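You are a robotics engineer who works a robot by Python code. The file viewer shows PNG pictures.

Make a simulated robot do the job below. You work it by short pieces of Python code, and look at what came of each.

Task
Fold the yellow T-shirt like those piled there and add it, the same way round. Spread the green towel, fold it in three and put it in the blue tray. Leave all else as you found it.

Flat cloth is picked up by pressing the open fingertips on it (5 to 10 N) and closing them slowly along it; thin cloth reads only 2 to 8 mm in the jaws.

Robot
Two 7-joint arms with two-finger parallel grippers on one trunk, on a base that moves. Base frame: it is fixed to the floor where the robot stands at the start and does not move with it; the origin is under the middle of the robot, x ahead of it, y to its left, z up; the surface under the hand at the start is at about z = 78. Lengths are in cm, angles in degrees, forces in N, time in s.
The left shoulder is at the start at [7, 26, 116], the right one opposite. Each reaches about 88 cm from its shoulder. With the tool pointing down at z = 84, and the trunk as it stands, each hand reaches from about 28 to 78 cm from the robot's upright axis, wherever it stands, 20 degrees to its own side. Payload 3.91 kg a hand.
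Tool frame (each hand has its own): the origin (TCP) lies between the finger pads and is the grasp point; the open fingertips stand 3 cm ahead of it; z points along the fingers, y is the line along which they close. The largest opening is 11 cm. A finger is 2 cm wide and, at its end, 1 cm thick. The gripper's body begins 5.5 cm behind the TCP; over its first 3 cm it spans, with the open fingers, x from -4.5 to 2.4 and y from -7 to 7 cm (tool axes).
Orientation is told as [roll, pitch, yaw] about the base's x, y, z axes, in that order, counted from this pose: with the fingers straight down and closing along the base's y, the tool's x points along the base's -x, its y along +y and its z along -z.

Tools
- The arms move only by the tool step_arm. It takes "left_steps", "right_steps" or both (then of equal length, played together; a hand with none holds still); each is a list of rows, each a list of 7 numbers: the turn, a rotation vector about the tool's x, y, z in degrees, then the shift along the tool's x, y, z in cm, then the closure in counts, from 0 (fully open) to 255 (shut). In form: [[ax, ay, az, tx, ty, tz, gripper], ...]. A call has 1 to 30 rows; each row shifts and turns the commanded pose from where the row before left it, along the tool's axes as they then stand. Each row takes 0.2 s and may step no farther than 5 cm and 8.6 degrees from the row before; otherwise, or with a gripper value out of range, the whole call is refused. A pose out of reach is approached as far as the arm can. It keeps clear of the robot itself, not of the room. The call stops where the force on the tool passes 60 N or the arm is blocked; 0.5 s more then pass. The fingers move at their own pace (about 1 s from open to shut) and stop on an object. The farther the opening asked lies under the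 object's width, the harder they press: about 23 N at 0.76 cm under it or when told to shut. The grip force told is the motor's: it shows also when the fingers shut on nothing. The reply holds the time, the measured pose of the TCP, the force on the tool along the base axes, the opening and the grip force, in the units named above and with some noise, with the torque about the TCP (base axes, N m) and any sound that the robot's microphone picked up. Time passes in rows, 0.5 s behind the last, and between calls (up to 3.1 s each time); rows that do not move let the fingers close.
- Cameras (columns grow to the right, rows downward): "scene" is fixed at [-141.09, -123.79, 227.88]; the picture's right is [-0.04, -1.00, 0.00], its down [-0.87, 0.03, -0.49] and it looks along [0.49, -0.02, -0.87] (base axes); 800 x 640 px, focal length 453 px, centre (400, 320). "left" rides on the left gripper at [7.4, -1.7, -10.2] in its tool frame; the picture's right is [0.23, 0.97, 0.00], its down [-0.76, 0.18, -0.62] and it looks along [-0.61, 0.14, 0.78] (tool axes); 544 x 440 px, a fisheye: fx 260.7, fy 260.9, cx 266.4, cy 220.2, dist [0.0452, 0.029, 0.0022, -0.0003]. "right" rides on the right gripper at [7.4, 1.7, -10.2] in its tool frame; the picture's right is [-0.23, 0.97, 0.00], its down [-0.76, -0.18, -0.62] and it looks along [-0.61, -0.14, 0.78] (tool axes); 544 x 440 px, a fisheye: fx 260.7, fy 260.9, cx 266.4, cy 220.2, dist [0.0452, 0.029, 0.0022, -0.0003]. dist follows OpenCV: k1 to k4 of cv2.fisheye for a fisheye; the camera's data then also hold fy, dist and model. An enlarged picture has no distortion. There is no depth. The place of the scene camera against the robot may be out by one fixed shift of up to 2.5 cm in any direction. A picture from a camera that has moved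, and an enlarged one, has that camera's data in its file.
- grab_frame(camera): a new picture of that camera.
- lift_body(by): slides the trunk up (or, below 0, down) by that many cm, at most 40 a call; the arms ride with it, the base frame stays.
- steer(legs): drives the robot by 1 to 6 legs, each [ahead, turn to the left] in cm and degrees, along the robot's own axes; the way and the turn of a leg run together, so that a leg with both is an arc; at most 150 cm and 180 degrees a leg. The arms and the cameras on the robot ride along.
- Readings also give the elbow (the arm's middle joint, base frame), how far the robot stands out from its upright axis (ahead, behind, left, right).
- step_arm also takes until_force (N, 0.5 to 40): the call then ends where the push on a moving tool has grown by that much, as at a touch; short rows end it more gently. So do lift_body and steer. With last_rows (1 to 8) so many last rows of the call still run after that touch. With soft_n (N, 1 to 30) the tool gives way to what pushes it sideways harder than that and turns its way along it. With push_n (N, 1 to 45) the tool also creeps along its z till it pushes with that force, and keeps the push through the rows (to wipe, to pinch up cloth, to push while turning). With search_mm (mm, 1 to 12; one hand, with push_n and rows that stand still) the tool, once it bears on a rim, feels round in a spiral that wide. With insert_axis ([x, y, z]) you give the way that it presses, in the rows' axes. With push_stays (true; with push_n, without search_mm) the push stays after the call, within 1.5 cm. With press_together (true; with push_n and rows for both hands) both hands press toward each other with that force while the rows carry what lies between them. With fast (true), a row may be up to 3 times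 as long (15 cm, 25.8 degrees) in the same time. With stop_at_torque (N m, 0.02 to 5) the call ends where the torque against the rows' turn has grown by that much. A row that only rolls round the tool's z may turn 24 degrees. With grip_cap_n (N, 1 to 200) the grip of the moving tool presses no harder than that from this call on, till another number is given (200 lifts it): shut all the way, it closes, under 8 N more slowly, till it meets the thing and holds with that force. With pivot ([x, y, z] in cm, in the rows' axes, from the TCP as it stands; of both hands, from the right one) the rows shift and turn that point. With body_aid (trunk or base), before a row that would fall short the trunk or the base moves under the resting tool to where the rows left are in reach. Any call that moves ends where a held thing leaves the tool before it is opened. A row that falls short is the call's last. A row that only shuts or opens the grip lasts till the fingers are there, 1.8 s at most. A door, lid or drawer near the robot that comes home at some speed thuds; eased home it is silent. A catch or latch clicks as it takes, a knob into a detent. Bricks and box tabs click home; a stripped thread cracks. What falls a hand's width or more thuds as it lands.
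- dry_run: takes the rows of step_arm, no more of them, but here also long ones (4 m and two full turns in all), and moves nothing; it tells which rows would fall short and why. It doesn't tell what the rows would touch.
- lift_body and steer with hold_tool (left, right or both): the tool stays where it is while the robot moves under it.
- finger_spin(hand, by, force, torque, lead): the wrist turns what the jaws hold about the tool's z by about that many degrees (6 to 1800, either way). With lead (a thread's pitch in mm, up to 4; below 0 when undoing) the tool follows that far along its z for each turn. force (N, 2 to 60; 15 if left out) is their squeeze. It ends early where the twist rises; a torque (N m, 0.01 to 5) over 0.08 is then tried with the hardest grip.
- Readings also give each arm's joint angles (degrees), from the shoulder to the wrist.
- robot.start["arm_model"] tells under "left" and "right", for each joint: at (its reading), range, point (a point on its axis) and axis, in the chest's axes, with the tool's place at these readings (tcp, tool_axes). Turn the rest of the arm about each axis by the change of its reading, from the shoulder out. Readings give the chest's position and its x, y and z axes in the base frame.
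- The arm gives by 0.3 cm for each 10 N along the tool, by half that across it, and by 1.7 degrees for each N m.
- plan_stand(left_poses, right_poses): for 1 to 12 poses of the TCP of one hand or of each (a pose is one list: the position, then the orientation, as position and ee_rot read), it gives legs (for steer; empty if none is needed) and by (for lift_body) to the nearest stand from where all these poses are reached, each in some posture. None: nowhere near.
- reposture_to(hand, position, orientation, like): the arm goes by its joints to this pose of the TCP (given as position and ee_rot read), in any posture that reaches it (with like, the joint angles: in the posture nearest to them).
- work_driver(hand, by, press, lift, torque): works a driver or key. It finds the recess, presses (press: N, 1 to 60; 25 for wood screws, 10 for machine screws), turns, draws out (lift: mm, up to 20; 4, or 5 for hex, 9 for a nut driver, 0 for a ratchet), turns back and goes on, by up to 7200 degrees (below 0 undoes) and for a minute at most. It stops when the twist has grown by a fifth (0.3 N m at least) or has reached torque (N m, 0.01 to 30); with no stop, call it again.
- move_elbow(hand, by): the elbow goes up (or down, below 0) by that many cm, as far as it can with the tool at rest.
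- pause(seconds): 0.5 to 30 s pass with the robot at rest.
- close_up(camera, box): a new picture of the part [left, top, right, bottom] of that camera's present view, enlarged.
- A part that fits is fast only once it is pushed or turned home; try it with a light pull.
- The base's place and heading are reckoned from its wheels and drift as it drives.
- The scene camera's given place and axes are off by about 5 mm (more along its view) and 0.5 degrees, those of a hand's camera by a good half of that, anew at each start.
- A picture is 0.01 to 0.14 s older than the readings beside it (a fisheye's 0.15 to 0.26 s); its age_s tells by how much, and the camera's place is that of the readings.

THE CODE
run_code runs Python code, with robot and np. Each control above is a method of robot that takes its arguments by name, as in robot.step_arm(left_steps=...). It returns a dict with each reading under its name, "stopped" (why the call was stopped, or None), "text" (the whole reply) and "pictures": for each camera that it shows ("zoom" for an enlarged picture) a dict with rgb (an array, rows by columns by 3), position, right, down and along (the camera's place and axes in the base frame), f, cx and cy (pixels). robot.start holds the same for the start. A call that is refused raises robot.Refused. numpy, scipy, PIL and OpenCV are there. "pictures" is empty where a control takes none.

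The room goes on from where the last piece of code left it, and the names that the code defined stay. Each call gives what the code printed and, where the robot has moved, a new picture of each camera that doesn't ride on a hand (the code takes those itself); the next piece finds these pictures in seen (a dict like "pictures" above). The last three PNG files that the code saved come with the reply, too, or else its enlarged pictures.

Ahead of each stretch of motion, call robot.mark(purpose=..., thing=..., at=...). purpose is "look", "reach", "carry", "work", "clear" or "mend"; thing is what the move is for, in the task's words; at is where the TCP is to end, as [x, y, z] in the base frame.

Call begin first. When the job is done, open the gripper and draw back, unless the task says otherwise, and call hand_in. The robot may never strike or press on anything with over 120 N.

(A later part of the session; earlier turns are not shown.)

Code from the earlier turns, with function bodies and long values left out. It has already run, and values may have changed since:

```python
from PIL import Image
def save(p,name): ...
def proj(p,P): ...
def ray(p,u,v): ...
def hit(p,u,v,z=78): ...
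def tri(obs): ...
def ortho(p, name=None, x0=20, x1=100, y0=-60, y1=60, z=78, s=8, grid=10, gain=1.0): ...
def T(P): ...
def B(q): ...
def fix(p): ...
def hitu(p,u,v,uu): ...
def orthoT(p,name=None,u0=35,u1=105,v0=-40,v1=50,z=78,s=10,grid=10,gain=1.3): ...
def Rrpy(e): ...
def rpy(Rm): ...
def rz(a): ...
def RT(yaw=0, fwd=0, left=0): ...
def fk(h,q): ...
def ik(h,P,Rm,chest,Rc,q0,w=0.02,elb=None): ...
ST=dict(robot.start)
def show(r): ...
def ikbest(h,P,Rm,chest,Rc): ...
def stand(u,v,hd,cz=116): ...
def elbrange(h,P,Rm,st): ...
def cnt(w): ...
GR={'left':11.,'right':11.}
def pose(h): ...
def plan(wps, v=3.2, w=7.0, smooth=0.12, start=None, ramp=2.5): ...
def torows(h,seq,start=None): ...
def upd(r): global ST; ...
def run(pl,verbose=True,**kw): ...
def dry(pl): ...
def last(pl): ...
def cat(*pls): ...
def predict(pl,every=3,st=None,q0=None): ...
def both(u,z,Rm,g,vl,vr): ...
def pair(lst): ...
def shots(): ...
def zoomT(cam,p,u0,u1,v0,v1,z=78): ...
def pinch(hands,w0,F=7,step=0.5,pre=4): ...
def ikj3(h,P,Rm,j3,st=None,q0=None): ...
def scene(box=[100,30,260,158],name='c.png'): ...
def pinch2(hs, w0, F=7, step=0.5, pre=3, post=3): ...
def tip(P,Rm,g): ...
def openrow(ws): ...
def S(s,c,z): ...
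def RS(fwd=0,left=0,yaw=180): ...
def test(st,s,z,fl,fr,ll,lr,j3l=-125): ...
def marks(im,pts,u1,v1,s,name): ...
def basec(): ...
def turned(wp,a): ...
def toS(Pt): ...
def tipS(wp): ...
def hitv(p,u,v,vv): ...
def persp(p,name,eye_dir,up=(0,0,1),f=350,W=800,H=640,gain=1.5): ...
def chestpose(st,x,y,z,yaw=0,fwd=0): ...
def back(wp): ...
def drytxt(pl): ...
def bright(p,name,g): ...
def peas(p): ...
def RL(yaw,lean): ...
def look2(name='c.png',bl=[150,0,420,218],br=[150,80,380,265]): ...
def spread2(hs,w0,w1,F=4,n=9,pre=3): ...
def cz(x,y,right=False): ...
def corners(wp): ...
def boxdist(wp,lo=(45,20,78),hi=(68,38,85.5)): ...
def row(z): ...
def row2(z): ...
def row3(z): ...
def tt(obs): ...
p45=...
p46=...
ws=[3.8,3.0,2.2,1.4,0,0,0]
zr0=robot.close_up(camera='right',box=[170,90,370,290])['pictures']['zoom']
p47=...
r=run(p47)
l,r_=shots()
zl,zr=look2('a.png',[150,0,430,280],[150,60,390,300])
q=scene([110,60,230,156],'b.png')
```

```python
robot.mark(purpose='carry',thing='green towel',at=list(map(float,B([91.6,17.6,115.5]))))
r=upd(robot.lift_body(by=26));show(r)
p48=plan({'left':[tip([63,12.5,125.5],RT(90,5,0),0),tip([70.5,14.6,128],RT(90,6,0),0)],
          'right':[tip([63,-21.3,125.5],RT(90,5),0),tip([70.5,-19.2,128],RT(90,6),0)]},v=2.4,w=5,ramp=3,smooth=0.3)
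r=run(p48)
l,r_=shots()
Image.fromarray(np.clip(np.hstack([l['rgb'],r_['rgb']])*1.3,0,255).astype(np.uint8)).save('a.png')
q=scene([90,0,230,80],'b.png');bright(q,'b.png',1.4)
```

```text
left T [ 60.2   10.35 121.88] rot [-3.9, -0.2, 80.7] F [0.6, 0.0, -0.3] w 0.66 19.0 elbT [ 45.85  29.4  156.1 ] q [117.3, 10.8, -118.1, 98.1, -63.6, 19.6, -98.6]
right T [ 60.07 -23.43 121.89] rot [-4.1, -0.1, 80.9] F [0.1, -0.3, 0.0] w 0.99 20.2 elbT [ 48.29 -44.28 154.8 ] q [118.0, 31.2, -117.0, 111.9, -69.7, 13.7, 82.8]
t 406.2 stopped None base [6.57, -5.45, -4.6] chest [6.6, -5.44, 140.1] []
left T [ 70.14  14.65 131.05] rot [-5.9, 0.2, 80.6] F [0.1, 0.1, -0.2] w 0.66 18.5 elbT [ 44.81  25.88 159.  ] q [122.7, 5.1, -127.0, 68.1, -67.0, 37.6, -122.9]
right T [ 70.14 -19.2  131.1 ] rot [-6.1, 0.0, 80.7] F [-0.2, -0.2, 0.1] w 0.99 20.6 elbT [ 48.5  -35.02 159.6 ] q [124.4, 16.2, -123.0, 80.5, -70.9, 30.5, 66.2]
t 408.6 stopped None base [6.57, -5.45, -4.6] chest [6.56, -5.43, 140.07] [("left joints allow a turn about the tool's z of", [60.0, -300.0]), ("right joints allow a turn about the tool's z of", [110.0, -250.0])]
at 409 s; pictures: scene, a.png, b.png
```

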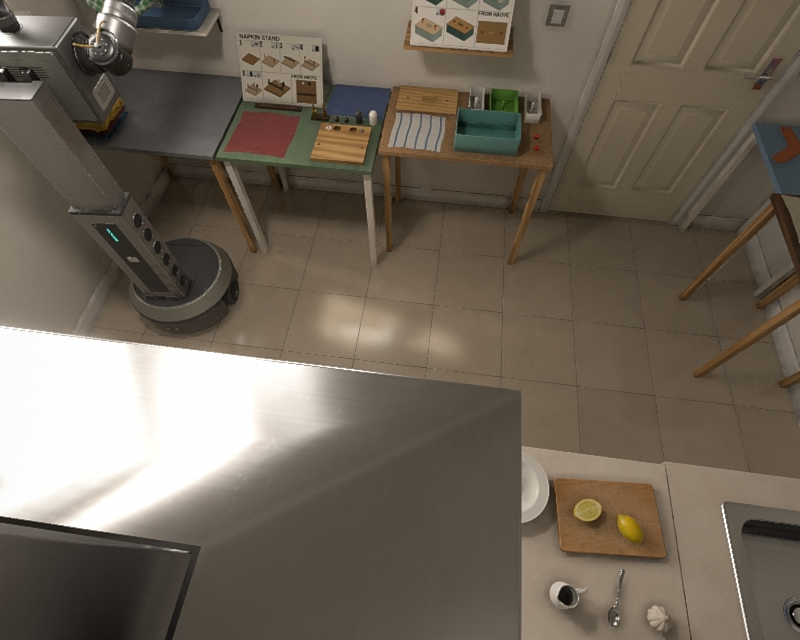

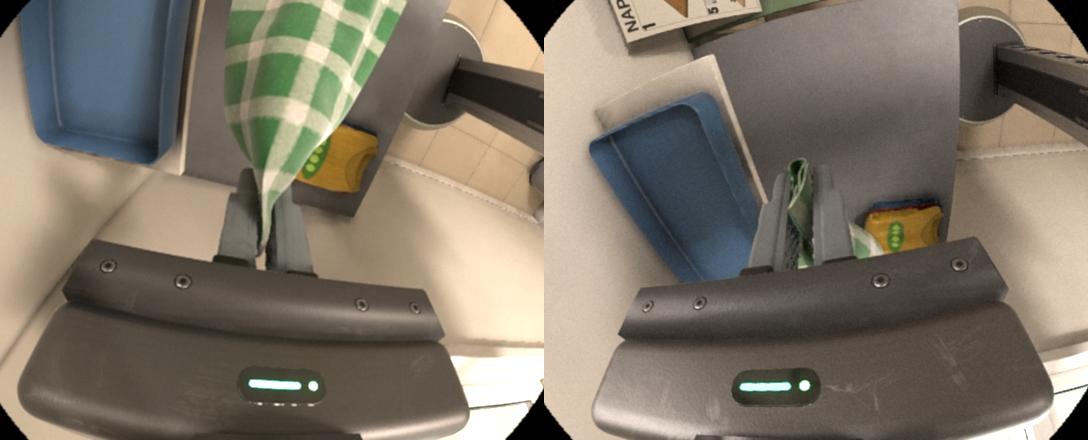

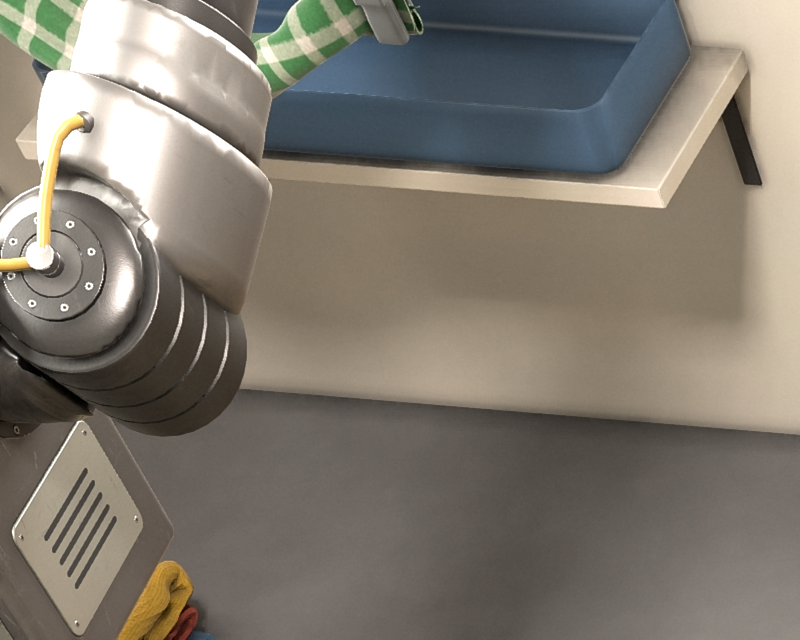

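```python
pl_,pr_=shots()
im=np.hstack([pl_['rgb'],pr_['rgb']]).astype(float)*1.3
Image.fromarray(np.clip(im,0,255).astype(np.uint8)).save('a.png')
q=scene([60,0,280,176],'b.png')
show(ST)
```

```text
left T [ 70.14  14.65 131.05] rot [-5.9, 0.2, 80.6] F [0.1, 0.1, -0.2] w 0.66 18.5 elbT [ 44.81  25.88 159.  ] q [122.7, 5.1, -127.0, 68.1, -67.0, 37.6, -122.9]
right T [ 70.14 -19.2  131.1 ] rot [-6.1, 0.0, 80.7] F [-0.2, -0.2, 0.1] w 0.99 20.6 elbT [ 48.5  -35.02 159.6 ] q [124.4, 16.2, -123.0, 80.5, -70.9, 30.5, 66.2]
t 408.6 stopped None base [6.57, -5.45, -4.6] chest [6.56, -5.43, 140.07] [("left joints allow a turn about the tool's z of", [60.0, -300.0]), ("right joints allow a turn about the tool's z of", [110.0, -250.0])]
at 409 s; pictures: a.png, b.png
```

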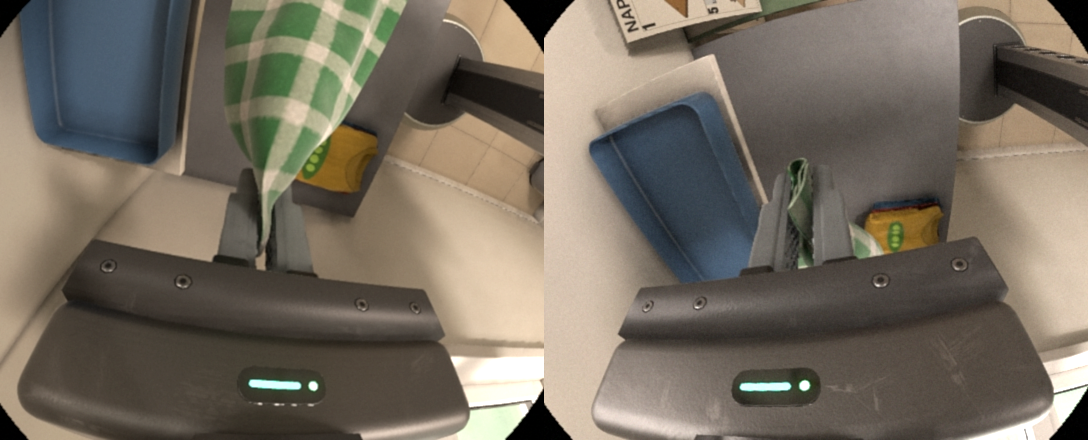

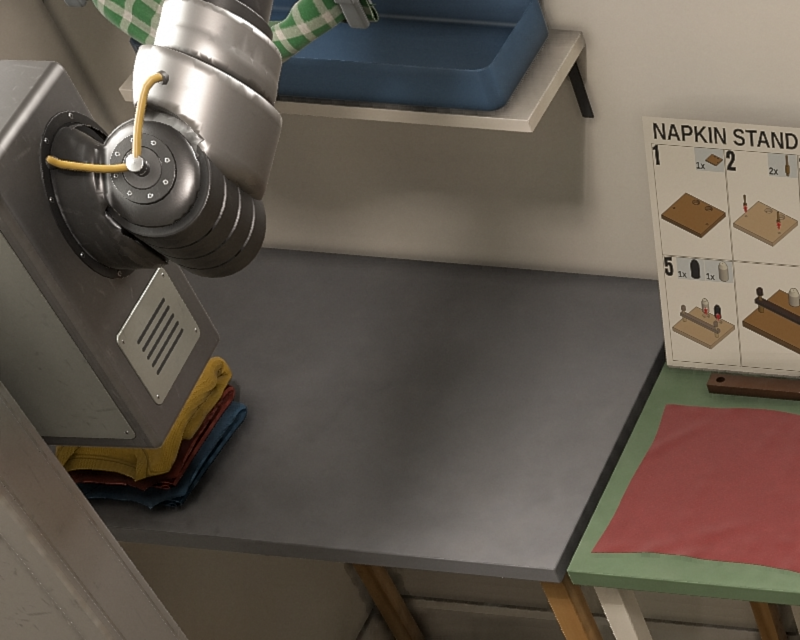

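```python
robot.mark(purpose='carry',thing='green towel',at=list(map(float,B([88.1,16.1,131]))))
r=upd(robot.steer(legs=[[18,0]]));show(r)
pl_,pr_=shots()
im=np.hstack([pl_['rgb'],pr_['rgb']]).astype(float)*1.3
Image.fromarray(np.clip(im,0,255).astype(np.uint8)).save('a.png')
q=scene([70,0,250,144],'b.png')
```

```text
left T [ 88.82  16.2  130.89] rot [-5.8, 0.2, 80.5] F [0.8, 0.0, -0.4] w 0.66 18.2 elbT [ 63.21  27.37 159.  ] q [122.7, 5.2, -127.0, 68.2, -67.0, 37.5, -122.8]
right T [ 88.79 -17.64 130.91] rot [-5.9, 0.0, 80.6] F [0.6, 0.0, -0.3] w 0.99 20.5 elbT [ 66.89 -33.43 159.6 ] q [124.4, 16.1, -123.0, 80.4, -70.9, 30.5, 66.1]
t 410.7 stopped None base [24.65, -7.01, -4.6] chest [25.25, -6.84, 140.07] []
at 411 s; pictures: scene, a.png, b.png
```

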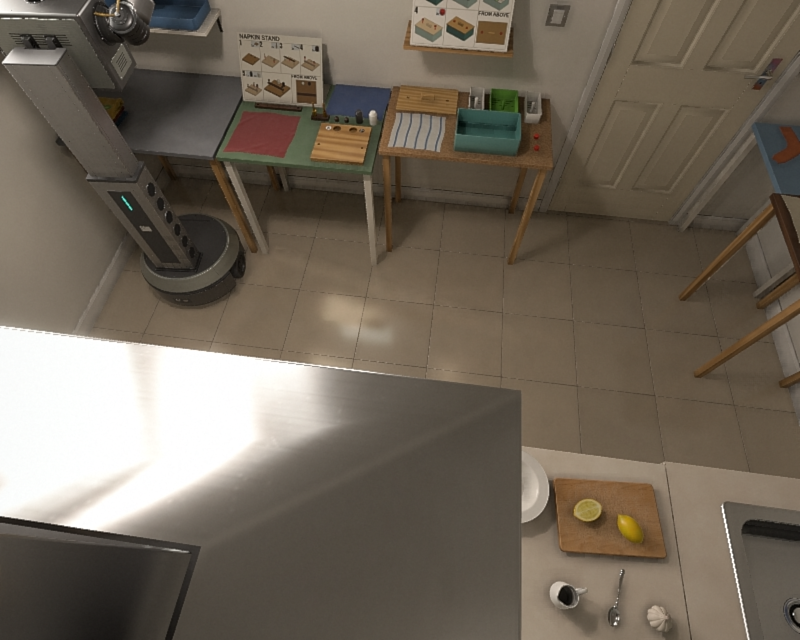

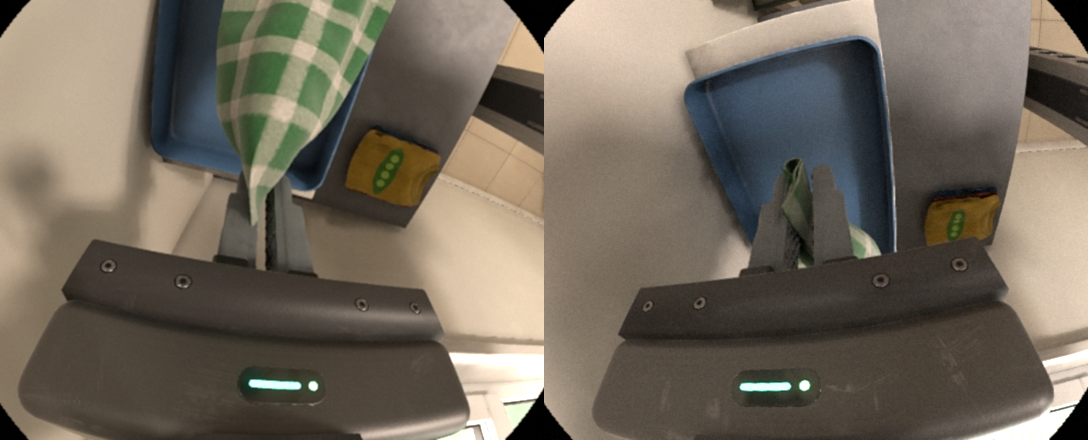

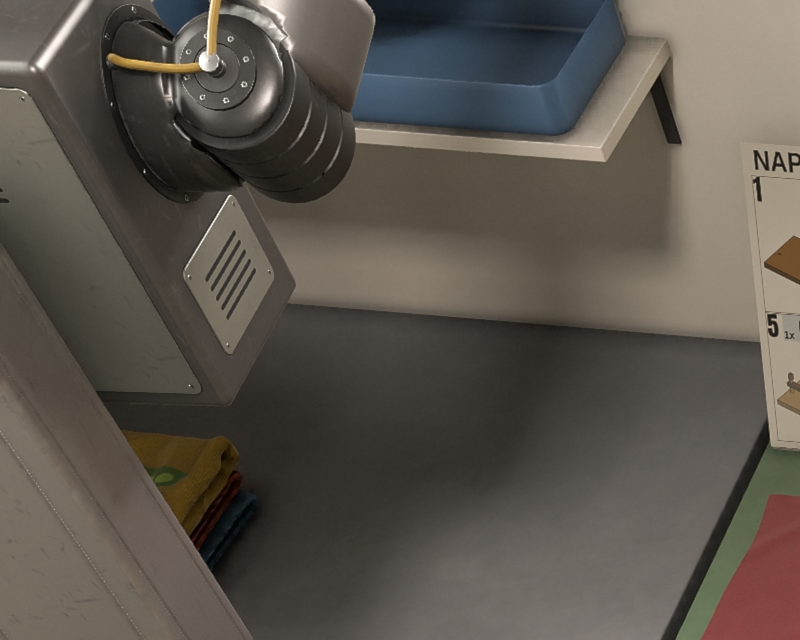

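```python
pl_,pr_=shots()
a=orthoT(pl_,None,76,108,-30,30,z=116.7,s=14,grid=5,gain=1.6)
b=orthoT(pr_,None,76,108,-30,30,z=116.7,s=14,grid=5,gain=1.6)
Image.fromarray(np.vstack([a,b])).save('a.png')
a=orthoT(pl_,None,76,108,-30,30,z=112.5,s=14,grid=5,gain=2.2)
b=orthoT(pr_,None,76,108,-30,30,z=112.5,s=14,grid=5,gain=2.2)
Image.fromarray(np.vstack([a,b])).save('b.png')
print(T(np.array(pl_['position'])),T(np.array(pr_['position'])))
```

```text
[ 88.94   8.83 141.53] [ 85.41 -25.06 141.19]
at 411 s; pictures: a.png, b.png
```

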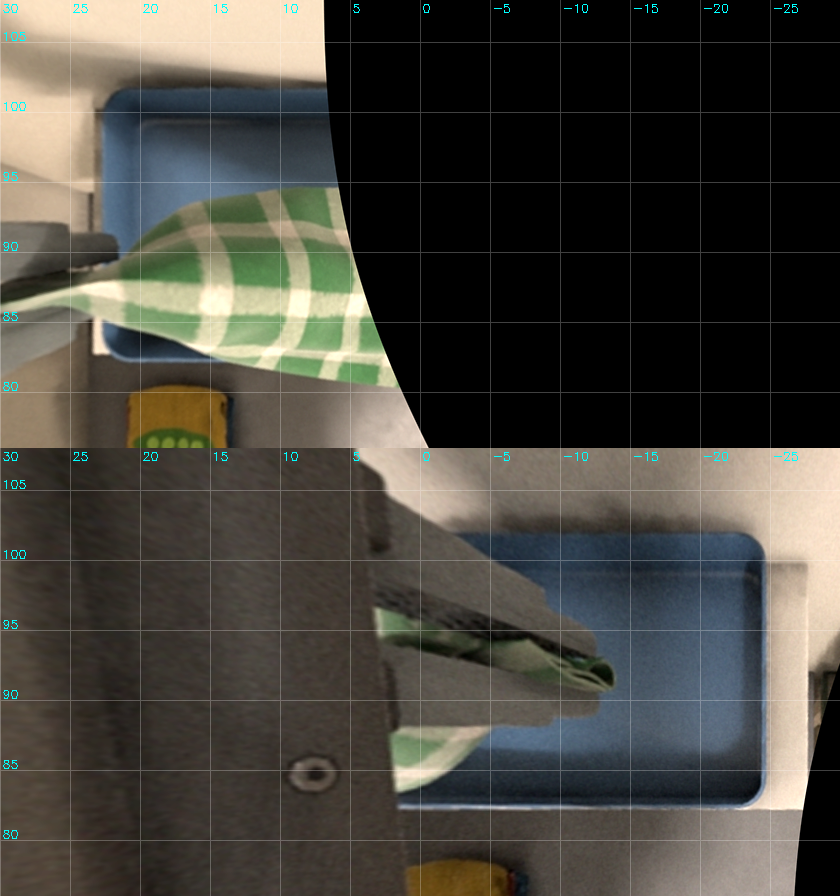

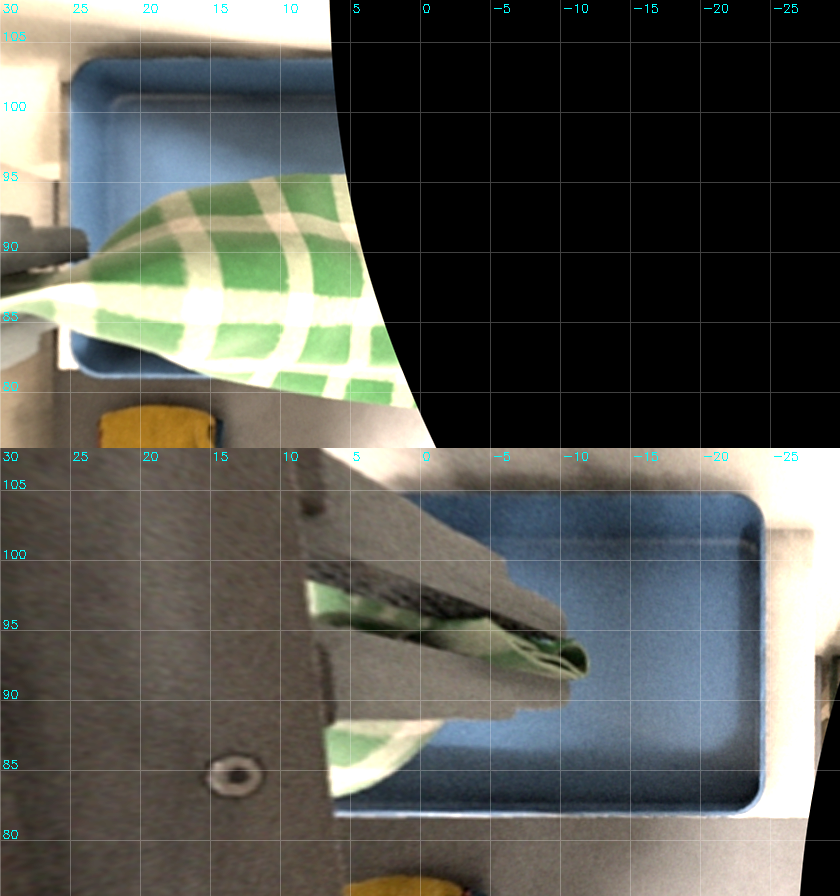

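```python
R6=RT(90,6);R4=RT(90,4)
gl,gr=GR['left'],GR['right'];print(GR)
pl=plan({'left':[tip([92.0,16.4,125],R4,gl),tip([92.0,17.1,118.5],R4,gl),tip([92.0,17.6,114.0],R4,gl)],
         'right':[tip([92.0,-18.0,125],R4,gr),tip([92.0,-18.8,118.5],R4,gr),tip([92.0,-19.3,114.0],R4,gr)]},v=1.2,w=4,smooth=0.2)
dry(pl);predict(pl,5)
```

```text
{'left': 0.0, 'right': 0.0}
15 rows: every row is in reach
l 0 [ 89.1  16.2 130.6] [ 122.    5. -128.   67.  -67.   38. -123.] err 0.0 elb [ 64.  27. 159.] wr [ 87.  16. 149.]
l 5 [ 91.8  16.6 126.2] [ 116.    1. -133.   57.  -64.   41. -127.] err 0.0 elb [ 66.  25. 155.] wr [ 90.  17. 145.]
l 10 [ 91.8  17.2 120.6] [ 111.    3. -132.   59.  -61.   35. -125.] err 0.0 elb [ 67.  26. 152.] wr [ 90.  17. 140.]
l 14 [ 91.8  17.6 117. ] [ 108.    3. -132.   60.  -59.   32. -124.] err 0.0 elb [ 68.  27. 150.] wr [ 90.  18. 136.]
r 0 [ 89.1 -17.7 130.6] [ 124.   16. -123.   79.  -71.   31.   65.] err 0.0 elb [ 67. -33. 159.] wr [ 87. -18. 150.]
r 5 [ 91.8 -18.2 126.2] [ 118.   13. -127.   71.  -68.   32.   61.] err 0.0 elb [ 69. -32. 156.] wr [ 90. -18. 145.]
r 10 [ 91.8 -18.9 120.6] [ 113.   15. -127.   74.  -64.   26.   63.] err 0.0 elb [ 71. -33. 153.] wr [ 90. -19. 140.]
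r 14 [ 91.8 -19.3 117. ] [ 110.   16. -127.   74.  -62.   23.   64.] err 0.0 elb [ 71. -33. 151.] wr [ 90. -19. 136.]
at 411 s; pictures: scene
```

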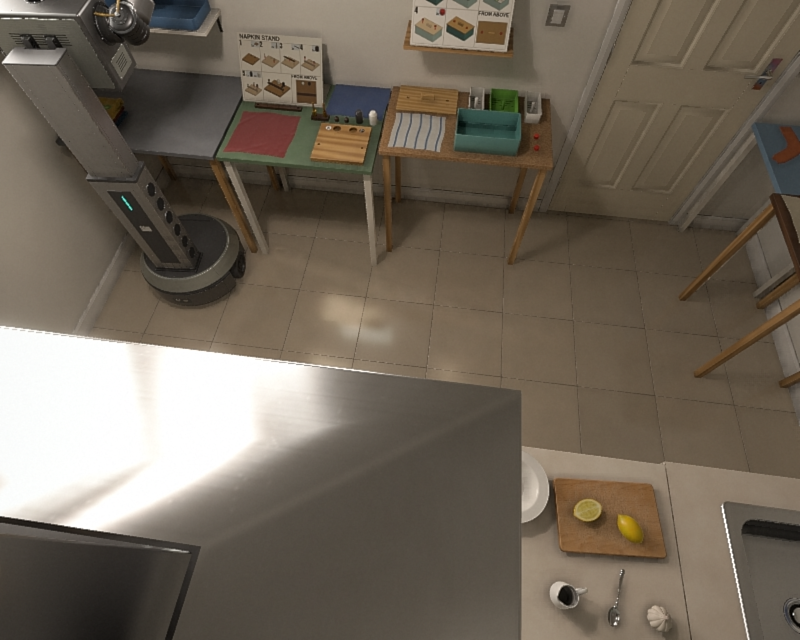

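```python
robot.mark(purpose='carry',thing='green towel',at=list(map(float,B([91.8,17.6,117]))))
r=run(pl)
pl_,pr_=shots()
im=np.hstack([pl_['rgb'],pr_['rgb']]).astype(float)*1.5
Image.fromarray(np.clip(im,0,255).astype(np.uint8)).save('a.png')
zl,zr=look2('c.png')
q=scene([110,0,230,96],'b.png')
```

```text
left T [ 91.51  17.51 117.11] rot [-4.4, -0.1, 80.5] F [0.4, -0.4, -0.1] w 0.66 18.2 elbT [ 67.32  27.03 149.1 ] q [106.5, 4.0, -128.4, 59.0, -62.3, 29.3, -126.6]
right T [ 91.53 -19.36 117.11] rot [-4.3, 0.2, 80.5] F [0.1, 0.1, 0.3] w 1.0 20.5 elbT [ 70.8 -33.2 150.7] q [109.5, 16.1, -127.1, 74.2, -62.2, 22.3, 63.7]
t 414.4 stopped None base [24.63, -7.0, -4.6] chest [24.93, -6.82, 140.12] [("left joints allow a turn about the tool's z of", [60.0, -310.0]), ("right joints allow a turn about the tool's z of", [120.0, -240.0])]
at 414 s; pictures: scene, a.png, c.png, b.png
```

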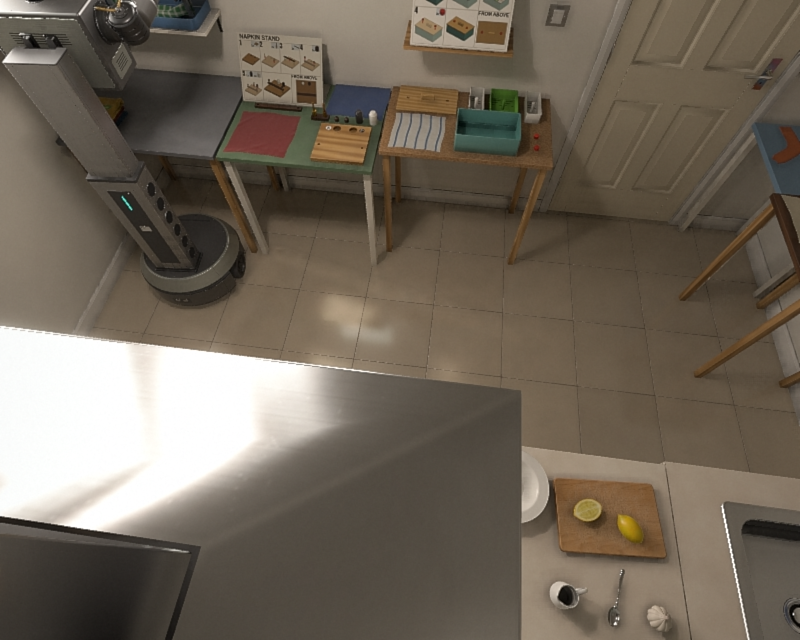

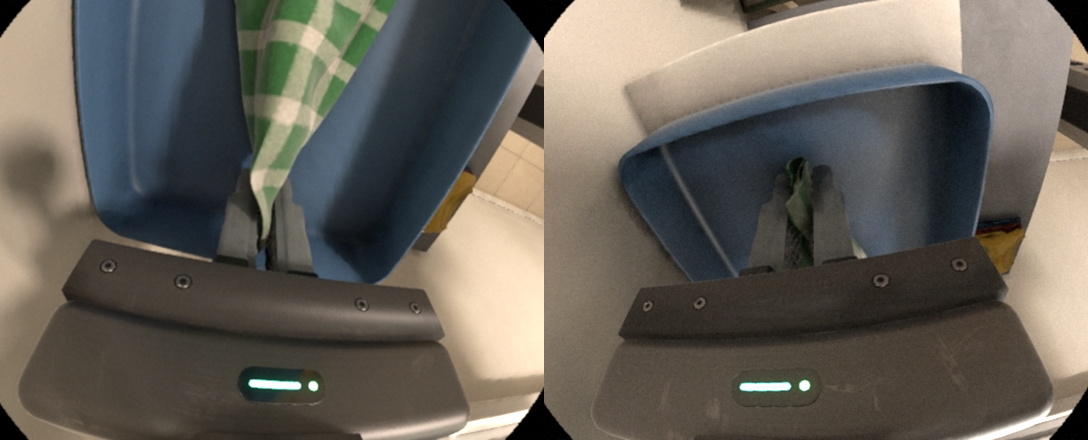

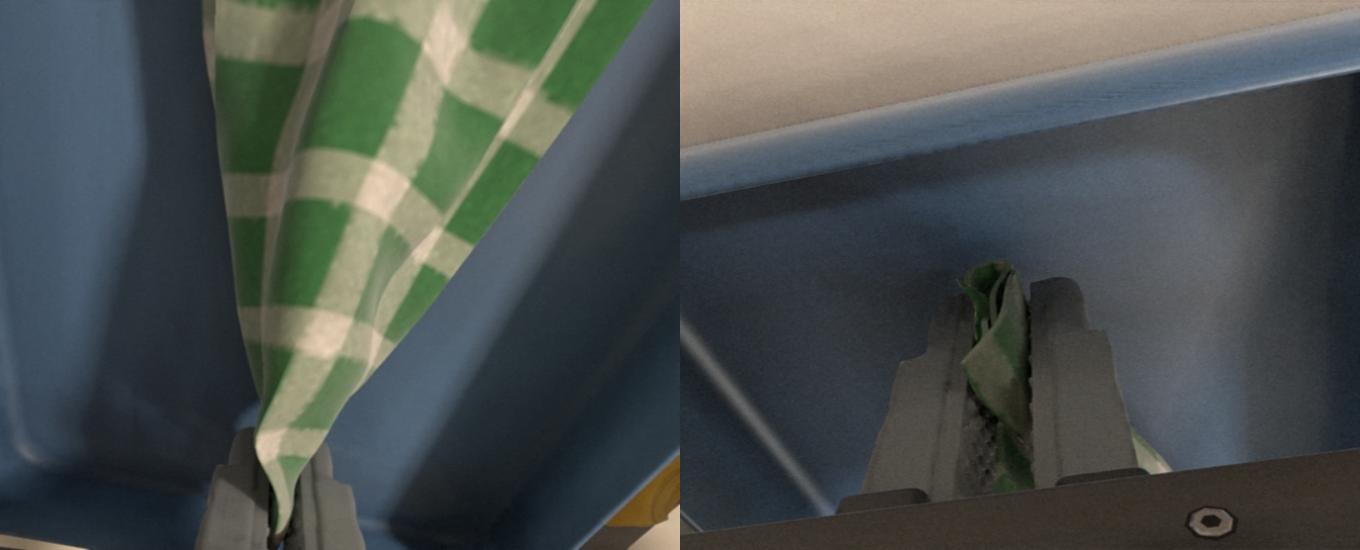

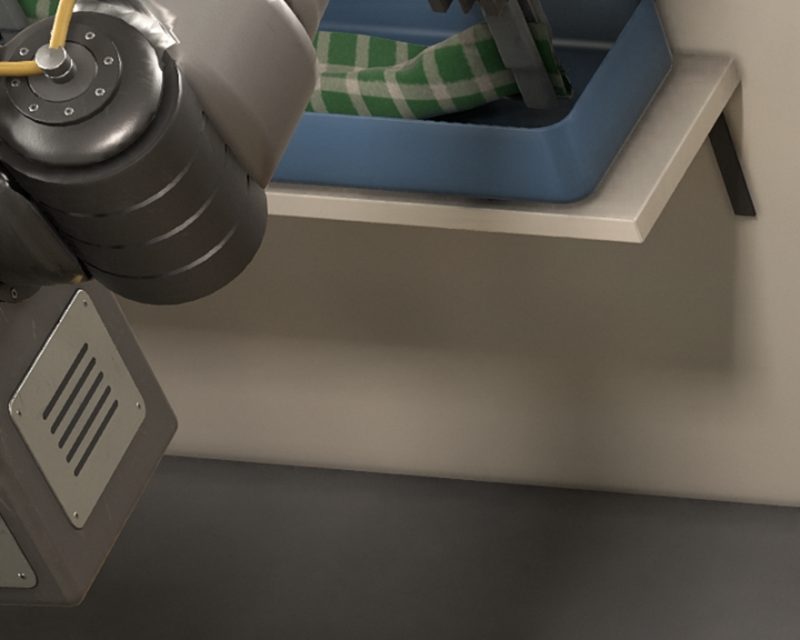

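```python
robot.mark(purpose='carry',thing='green towel',at=list(map(float,B([91.7,17.6,115.5]))))
r=spread2({'left':None,'right':None},0.0,{'left':10.6,'right':10.6},F=2.5,n=12,pre=8)
print(r['text'])
pl_,pr_=shots()
im=np.hstack([pl_['rgb'],pr_['rgb']]).astype(float)*1.5
Image.fromarray(np.clip(im,0,255).astype(np.uint8)).save('a.png')
zl,zr=look2('c.png',[130,0,440,250],[120,60,420,300])
q=scene([140,0,230,72],'b.png')
```

```text
left T [ 91.51  17.5  115.78] rot [-3.8, -0.1, 80.4] F [-0.9, -0.8, 2.3] w 10.54 0.2 elbT [ 67.58  26.67 148.  ] q [105.0, 3.3, -129.2, 57.4, -61.6, 29.7, -127.2]
right T [ 91.45 -19.35 115.84] rot [-4.1, -0.1, 80.6] F [-0.7, 1.1, 3.0] w 10.5 0.1 elbT [ 71.11 -33.25 149.7 ] q [107.8, 16.1, -126.8, 73.5, -61.8, 21.6, 63.3]
t 423.6 stopped None base [24.63, -7.0, -4.6] chest [24.81, -6.81, 140.11] [('left_mean force', [0.29, -0.01, 1.82]), ('right_mean force', [0.25, -0.19, 1.64]), ("left joints allow a turn about the tool's z of", [60.0, -310.0]), ("right joints allow a turn about the tool's z of", [120.0, -240.0])]
time: 423.6
left_position: [93.13, 2.48, 115.78]
left_ee_rot: [-3.8, -0.1, 80.4]
left_wrist_force: [-0.9, -0.8, 2.3]
left_mean force: [0.29, -0.01, 1.82]
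left_ft_torque: [-0.09, 0.14, 0.0]
left_grip_width: 10.54
left_finger_force: 0.2
left_joint angles: [105.0, 3.3, -129.2, 57.4, -61.6, 29.7, -127.2]
left_elbow: [71.0, 15.4, 148.0]
right_position: [87.12, -33.87, 115.84]
right_ee_rot: [-4.1, -0.1, 80.6]
right_wrist_force: [-0.7, 1.1, 3.0]
right_mean force: [0.25, -0.19, 1.64]
right_ft_torque: [0.05, 0.09, -0.01]
right_grip_width: 10.5
right_finger_force: 0.1
right_joint angles: [107.8, 16.1, -126.8, 73.5, -61.8, 21.6, 63.3]
right_elbow: [64.8, -44.3, 149.7]
left joints allow a turn about the tool's z of: [60.0, -310.0]
right joints allow a turn about the tool's z of: [120.0, -240.0]
trunk travel left (down, up): [-91.1, 2.9]
robot x, y, heading: [24.63, -7.0, -4.6]
stands out: [74.0, 28.0, 34.0, 42.0]
chest position: [24.81, -6.81, 140.11]
chest axes: [[0.9967, -0.0808, 0.0006], [0.0808, 0.9967, 0.0001], [-0.0006, -0.0001, 1.0]]
at 424 s; pictures: scene, a.png, c.png, b.png
```

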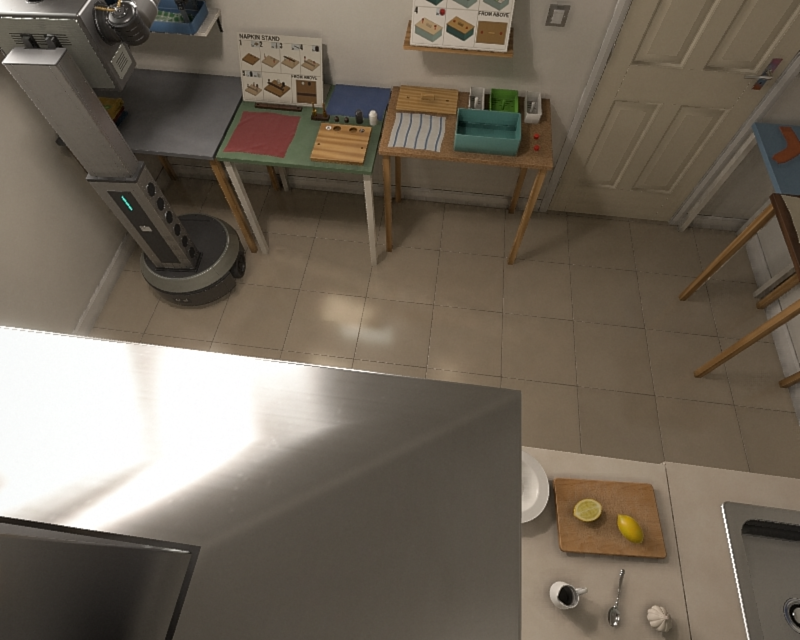

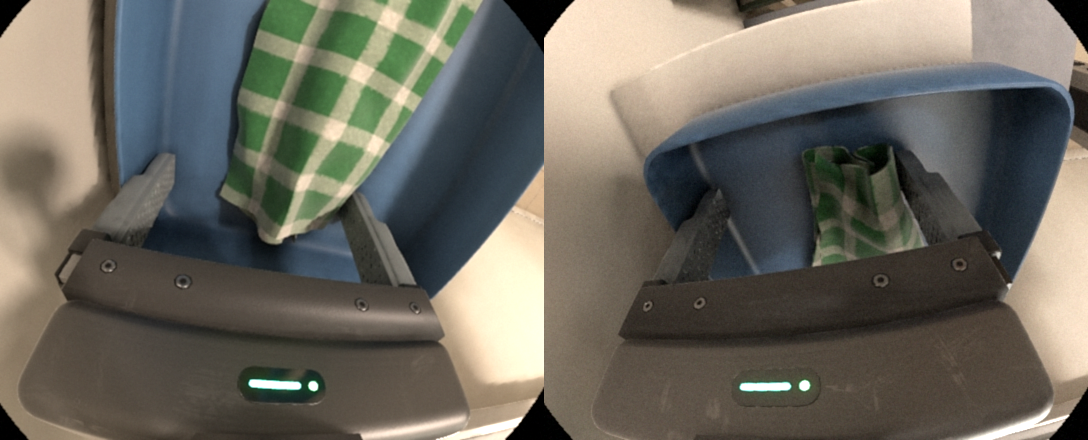

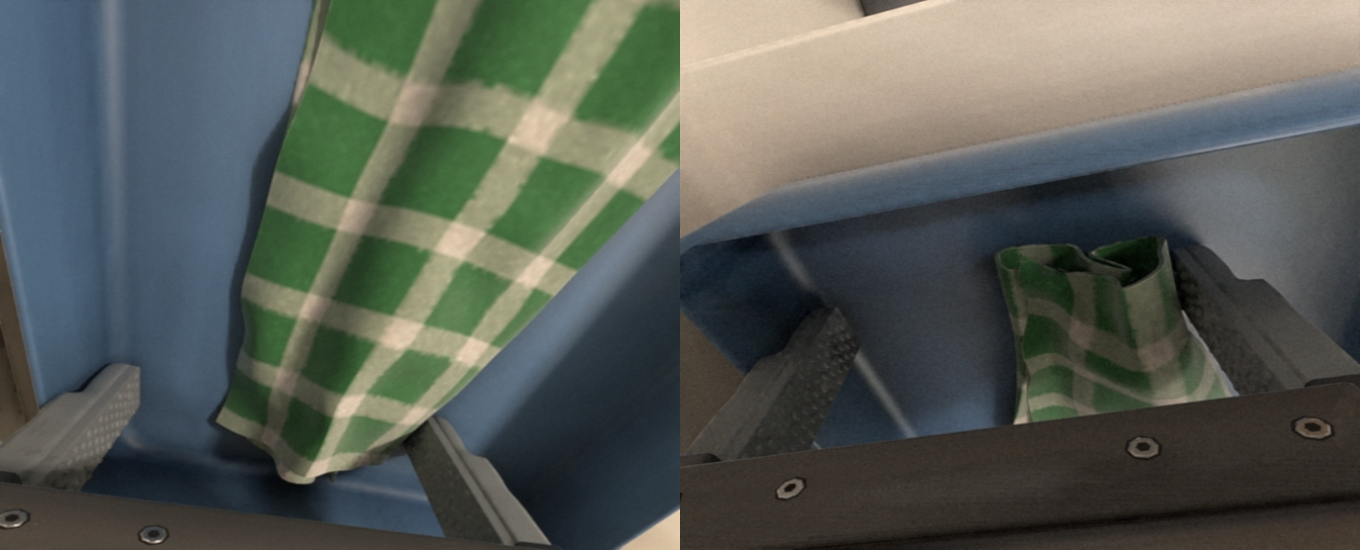

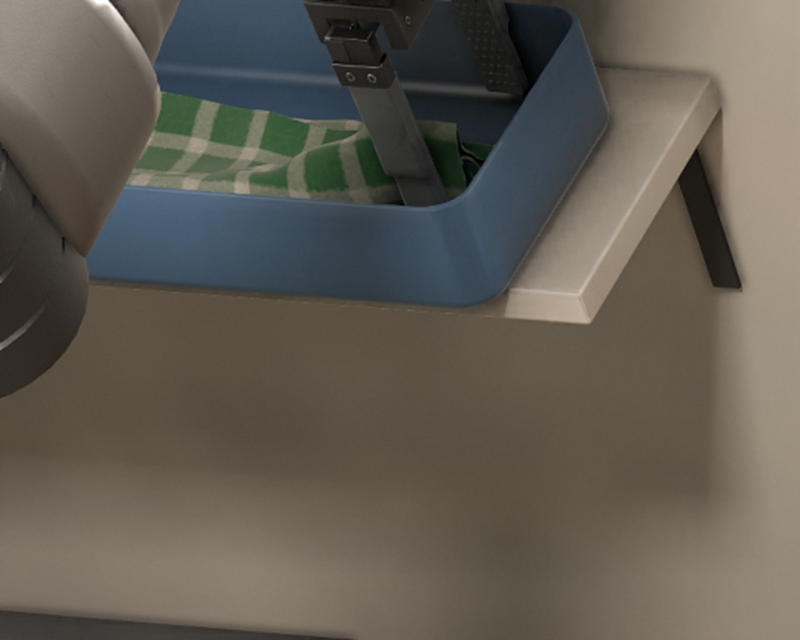

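```python
pl_,pr_=shots()
a=orthoT(pl_,None,74,108,-32,30,z=116.7,s=14,grid=5,gain=1.6)
b=orthoT(pr_,None,74,108,-32,30,z=116.7,s=14,grid=5,gain=1.6)
Image.fromarray(np.vstack([a,b])).save('a.png')
a=orthoT(pl_,None,74,108,-32,30,z=112.7,s=14,grid=5,gain=2.0)
b=orthoT(pr_,None,74,108,-32,30,z=112.7,s=14,grid=5,gain=2.2)
Image.fromarray(np.vstack([a,b])).save('b.png')
print(T(np.array(pl_['position'])),T(np.array(pr_['position'])))
q=scene([85,0,235,120],'c.png')
```

```text
[ 92.52  10.17 126.09] [ 88.94 -26.75 125.91]
at 424 s; pictures: a.png, b.png, c.png
```

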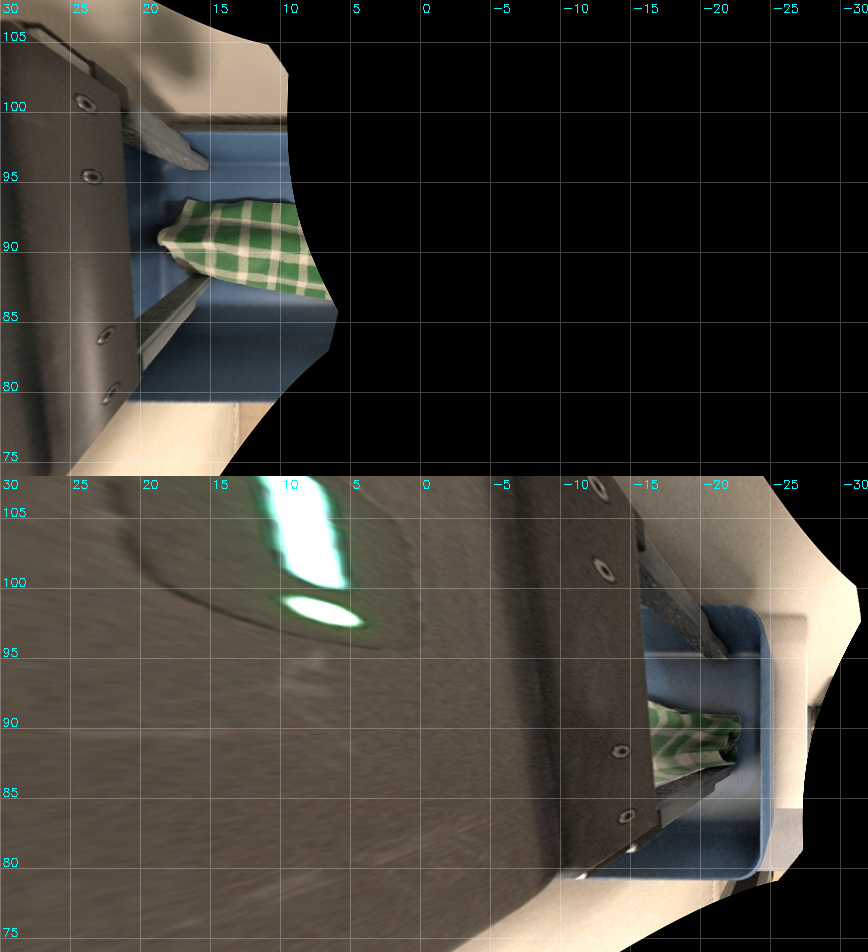

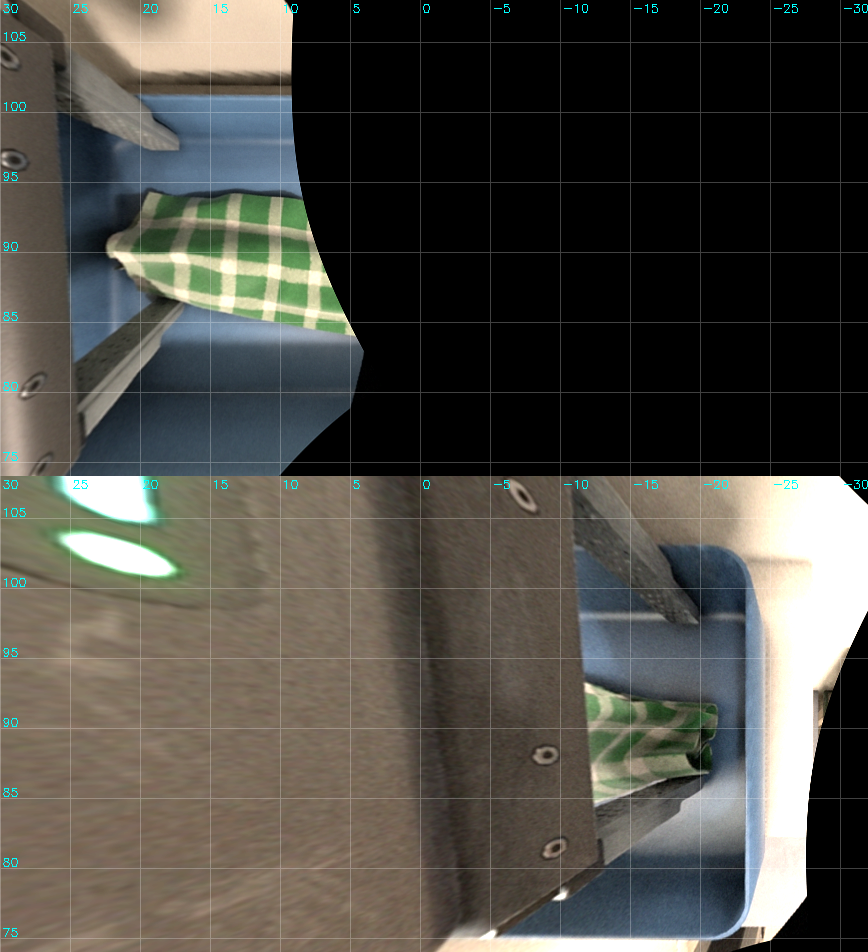

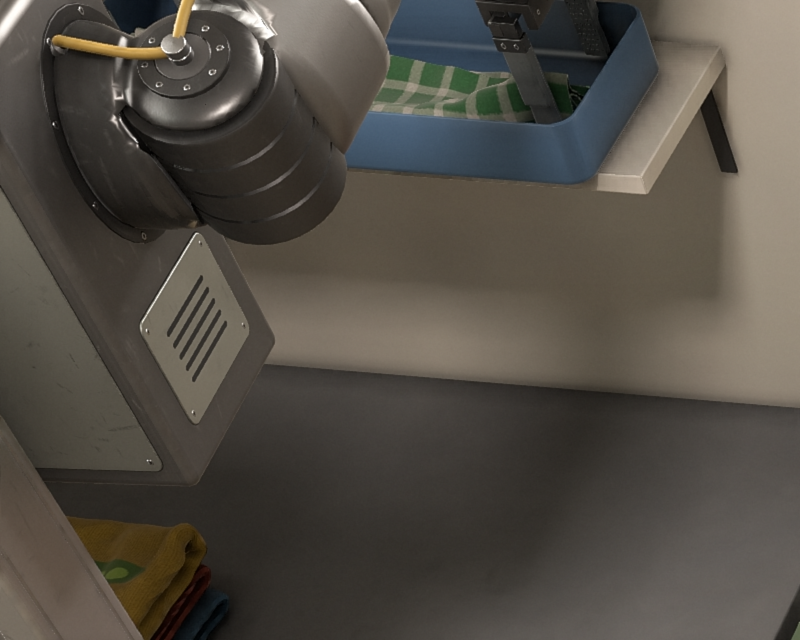

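```python
zr=robot.close_up(camera='right',box=[235,125,385,245])['pictures']['zoom'];bright(zr,'a.png',2.6)
zl=robot.close_up(camera='left',box=[200,120,390,272])['pictures']['zoom'];bright(zl,'b.png',1.7)
zs=scene([165,0,215,40],'c.png')
```

```text
at 424 s; pictures: a.png, b.png, c.png
```

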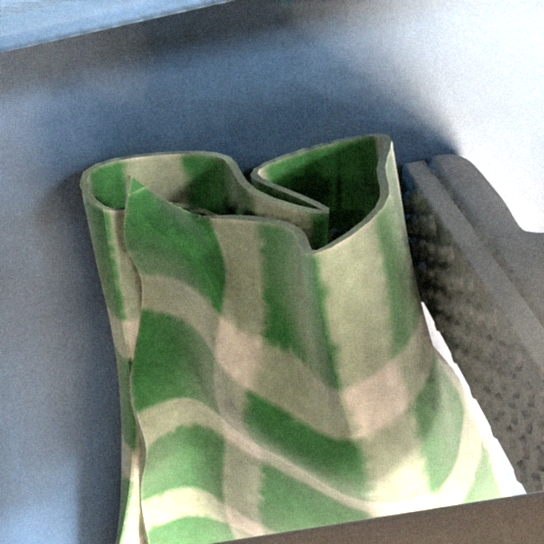

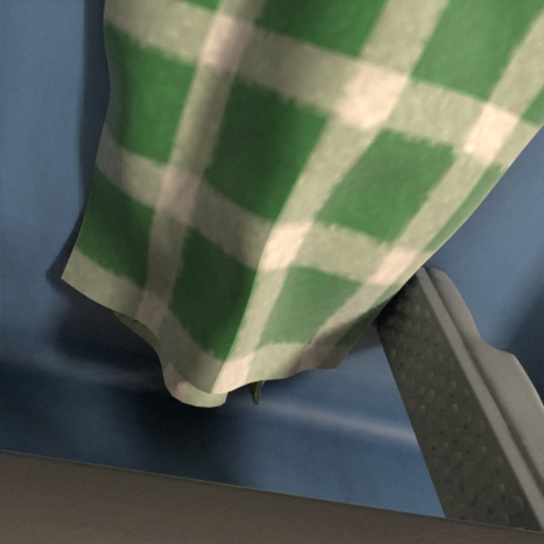

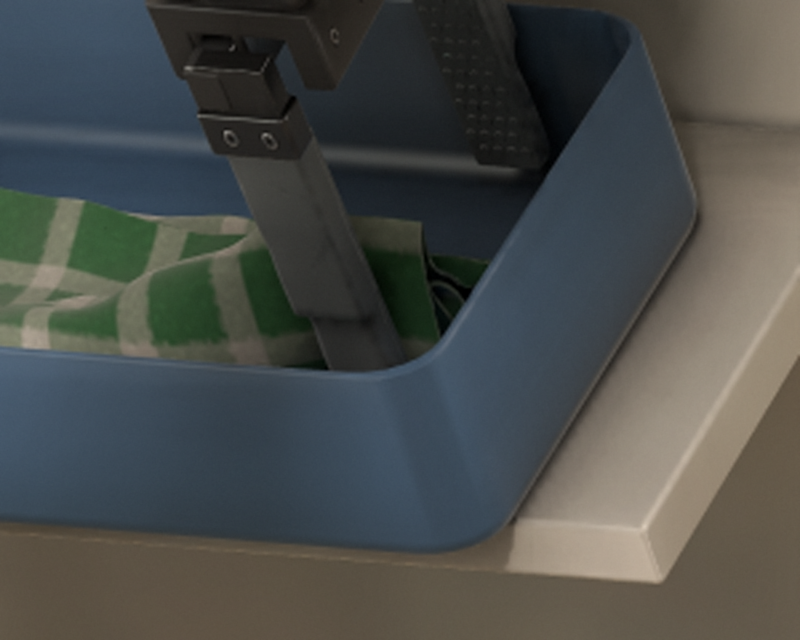

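```python
def cur(h): return T(pose(h)[0]),pose(h)[1]
Pl,Rl=cur('left');Pr,Rr_=cur('right')
robot.mark(purpose='mend',thing='blue tray',at=list(map(float,B(Pl+[2.9,0,0.3]))))
pl=plan({'left':[(list(Pl+[0.4,0,0.3]),Rl,10.6),(list(Pl+[2.9,0,0.3]),Rl,10.6)],
         'right':[(list(Pr+[0.4,0,0.3]),Rr_,10.6),(list(Pr+[2.9,0,0.3]),Rr_,10.6)]},v=0.45,smooth=0.1)
print(len(pl['left']))
r=run(pl,until_force=6)
pl_,pr_=shots()
a=orthoT(pl_,None,74,108,-32,30,z=116.7,s=14,grid=5,gain=1.6)
b=orthoT(pr_,None,74,108,-32,30,z=116.7,s=14,grid=5,gain=1.6)
Image.fromarray(np.vstack([a,b])).save('a.png')
im=np.hstack([pl_['rgb'],pr_['rgb']]).astype(float)*1.5
Image.fromarray(np.clip(im,0,255).astype(np.uint8)).save('b.png')
q=scene([140,0,230,72],'c.png')
```

```text
9
left T [ 94.5   17.55 116.01] rot [-3.9, -0.1, 80.4] F [-0.2, 0.2, 0.1] w 10.59 0.0 elbT [ 68.06  22.49 145.6 ] q [101.8, -3.2, -134.4, 40.4, -63.4, 38.5, -135.1]
right T [ 94.47 -19.33 116.05] rot [-4.1, -0.1, 80.6] F [-0.1, -0.4, 0.1] w 10.57 0.0 elbT [ 71.74 -30.91 148.2 ] q [105.4, 12.6, -126.4, 61.5, -64.6, 25.3, 55.9]
t 425.9 stopped None base [24.63, -7.0, -4.6] chest [24.91, -6.81, 139.98] [("left joints allow a turn about the tool's z of", [50.0, -330.0]), ("right joints allow a turn about the tool's z of", [130.0, -240.0])]
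at 426 s; pictures: scene, a.png, b.png, c.png
```

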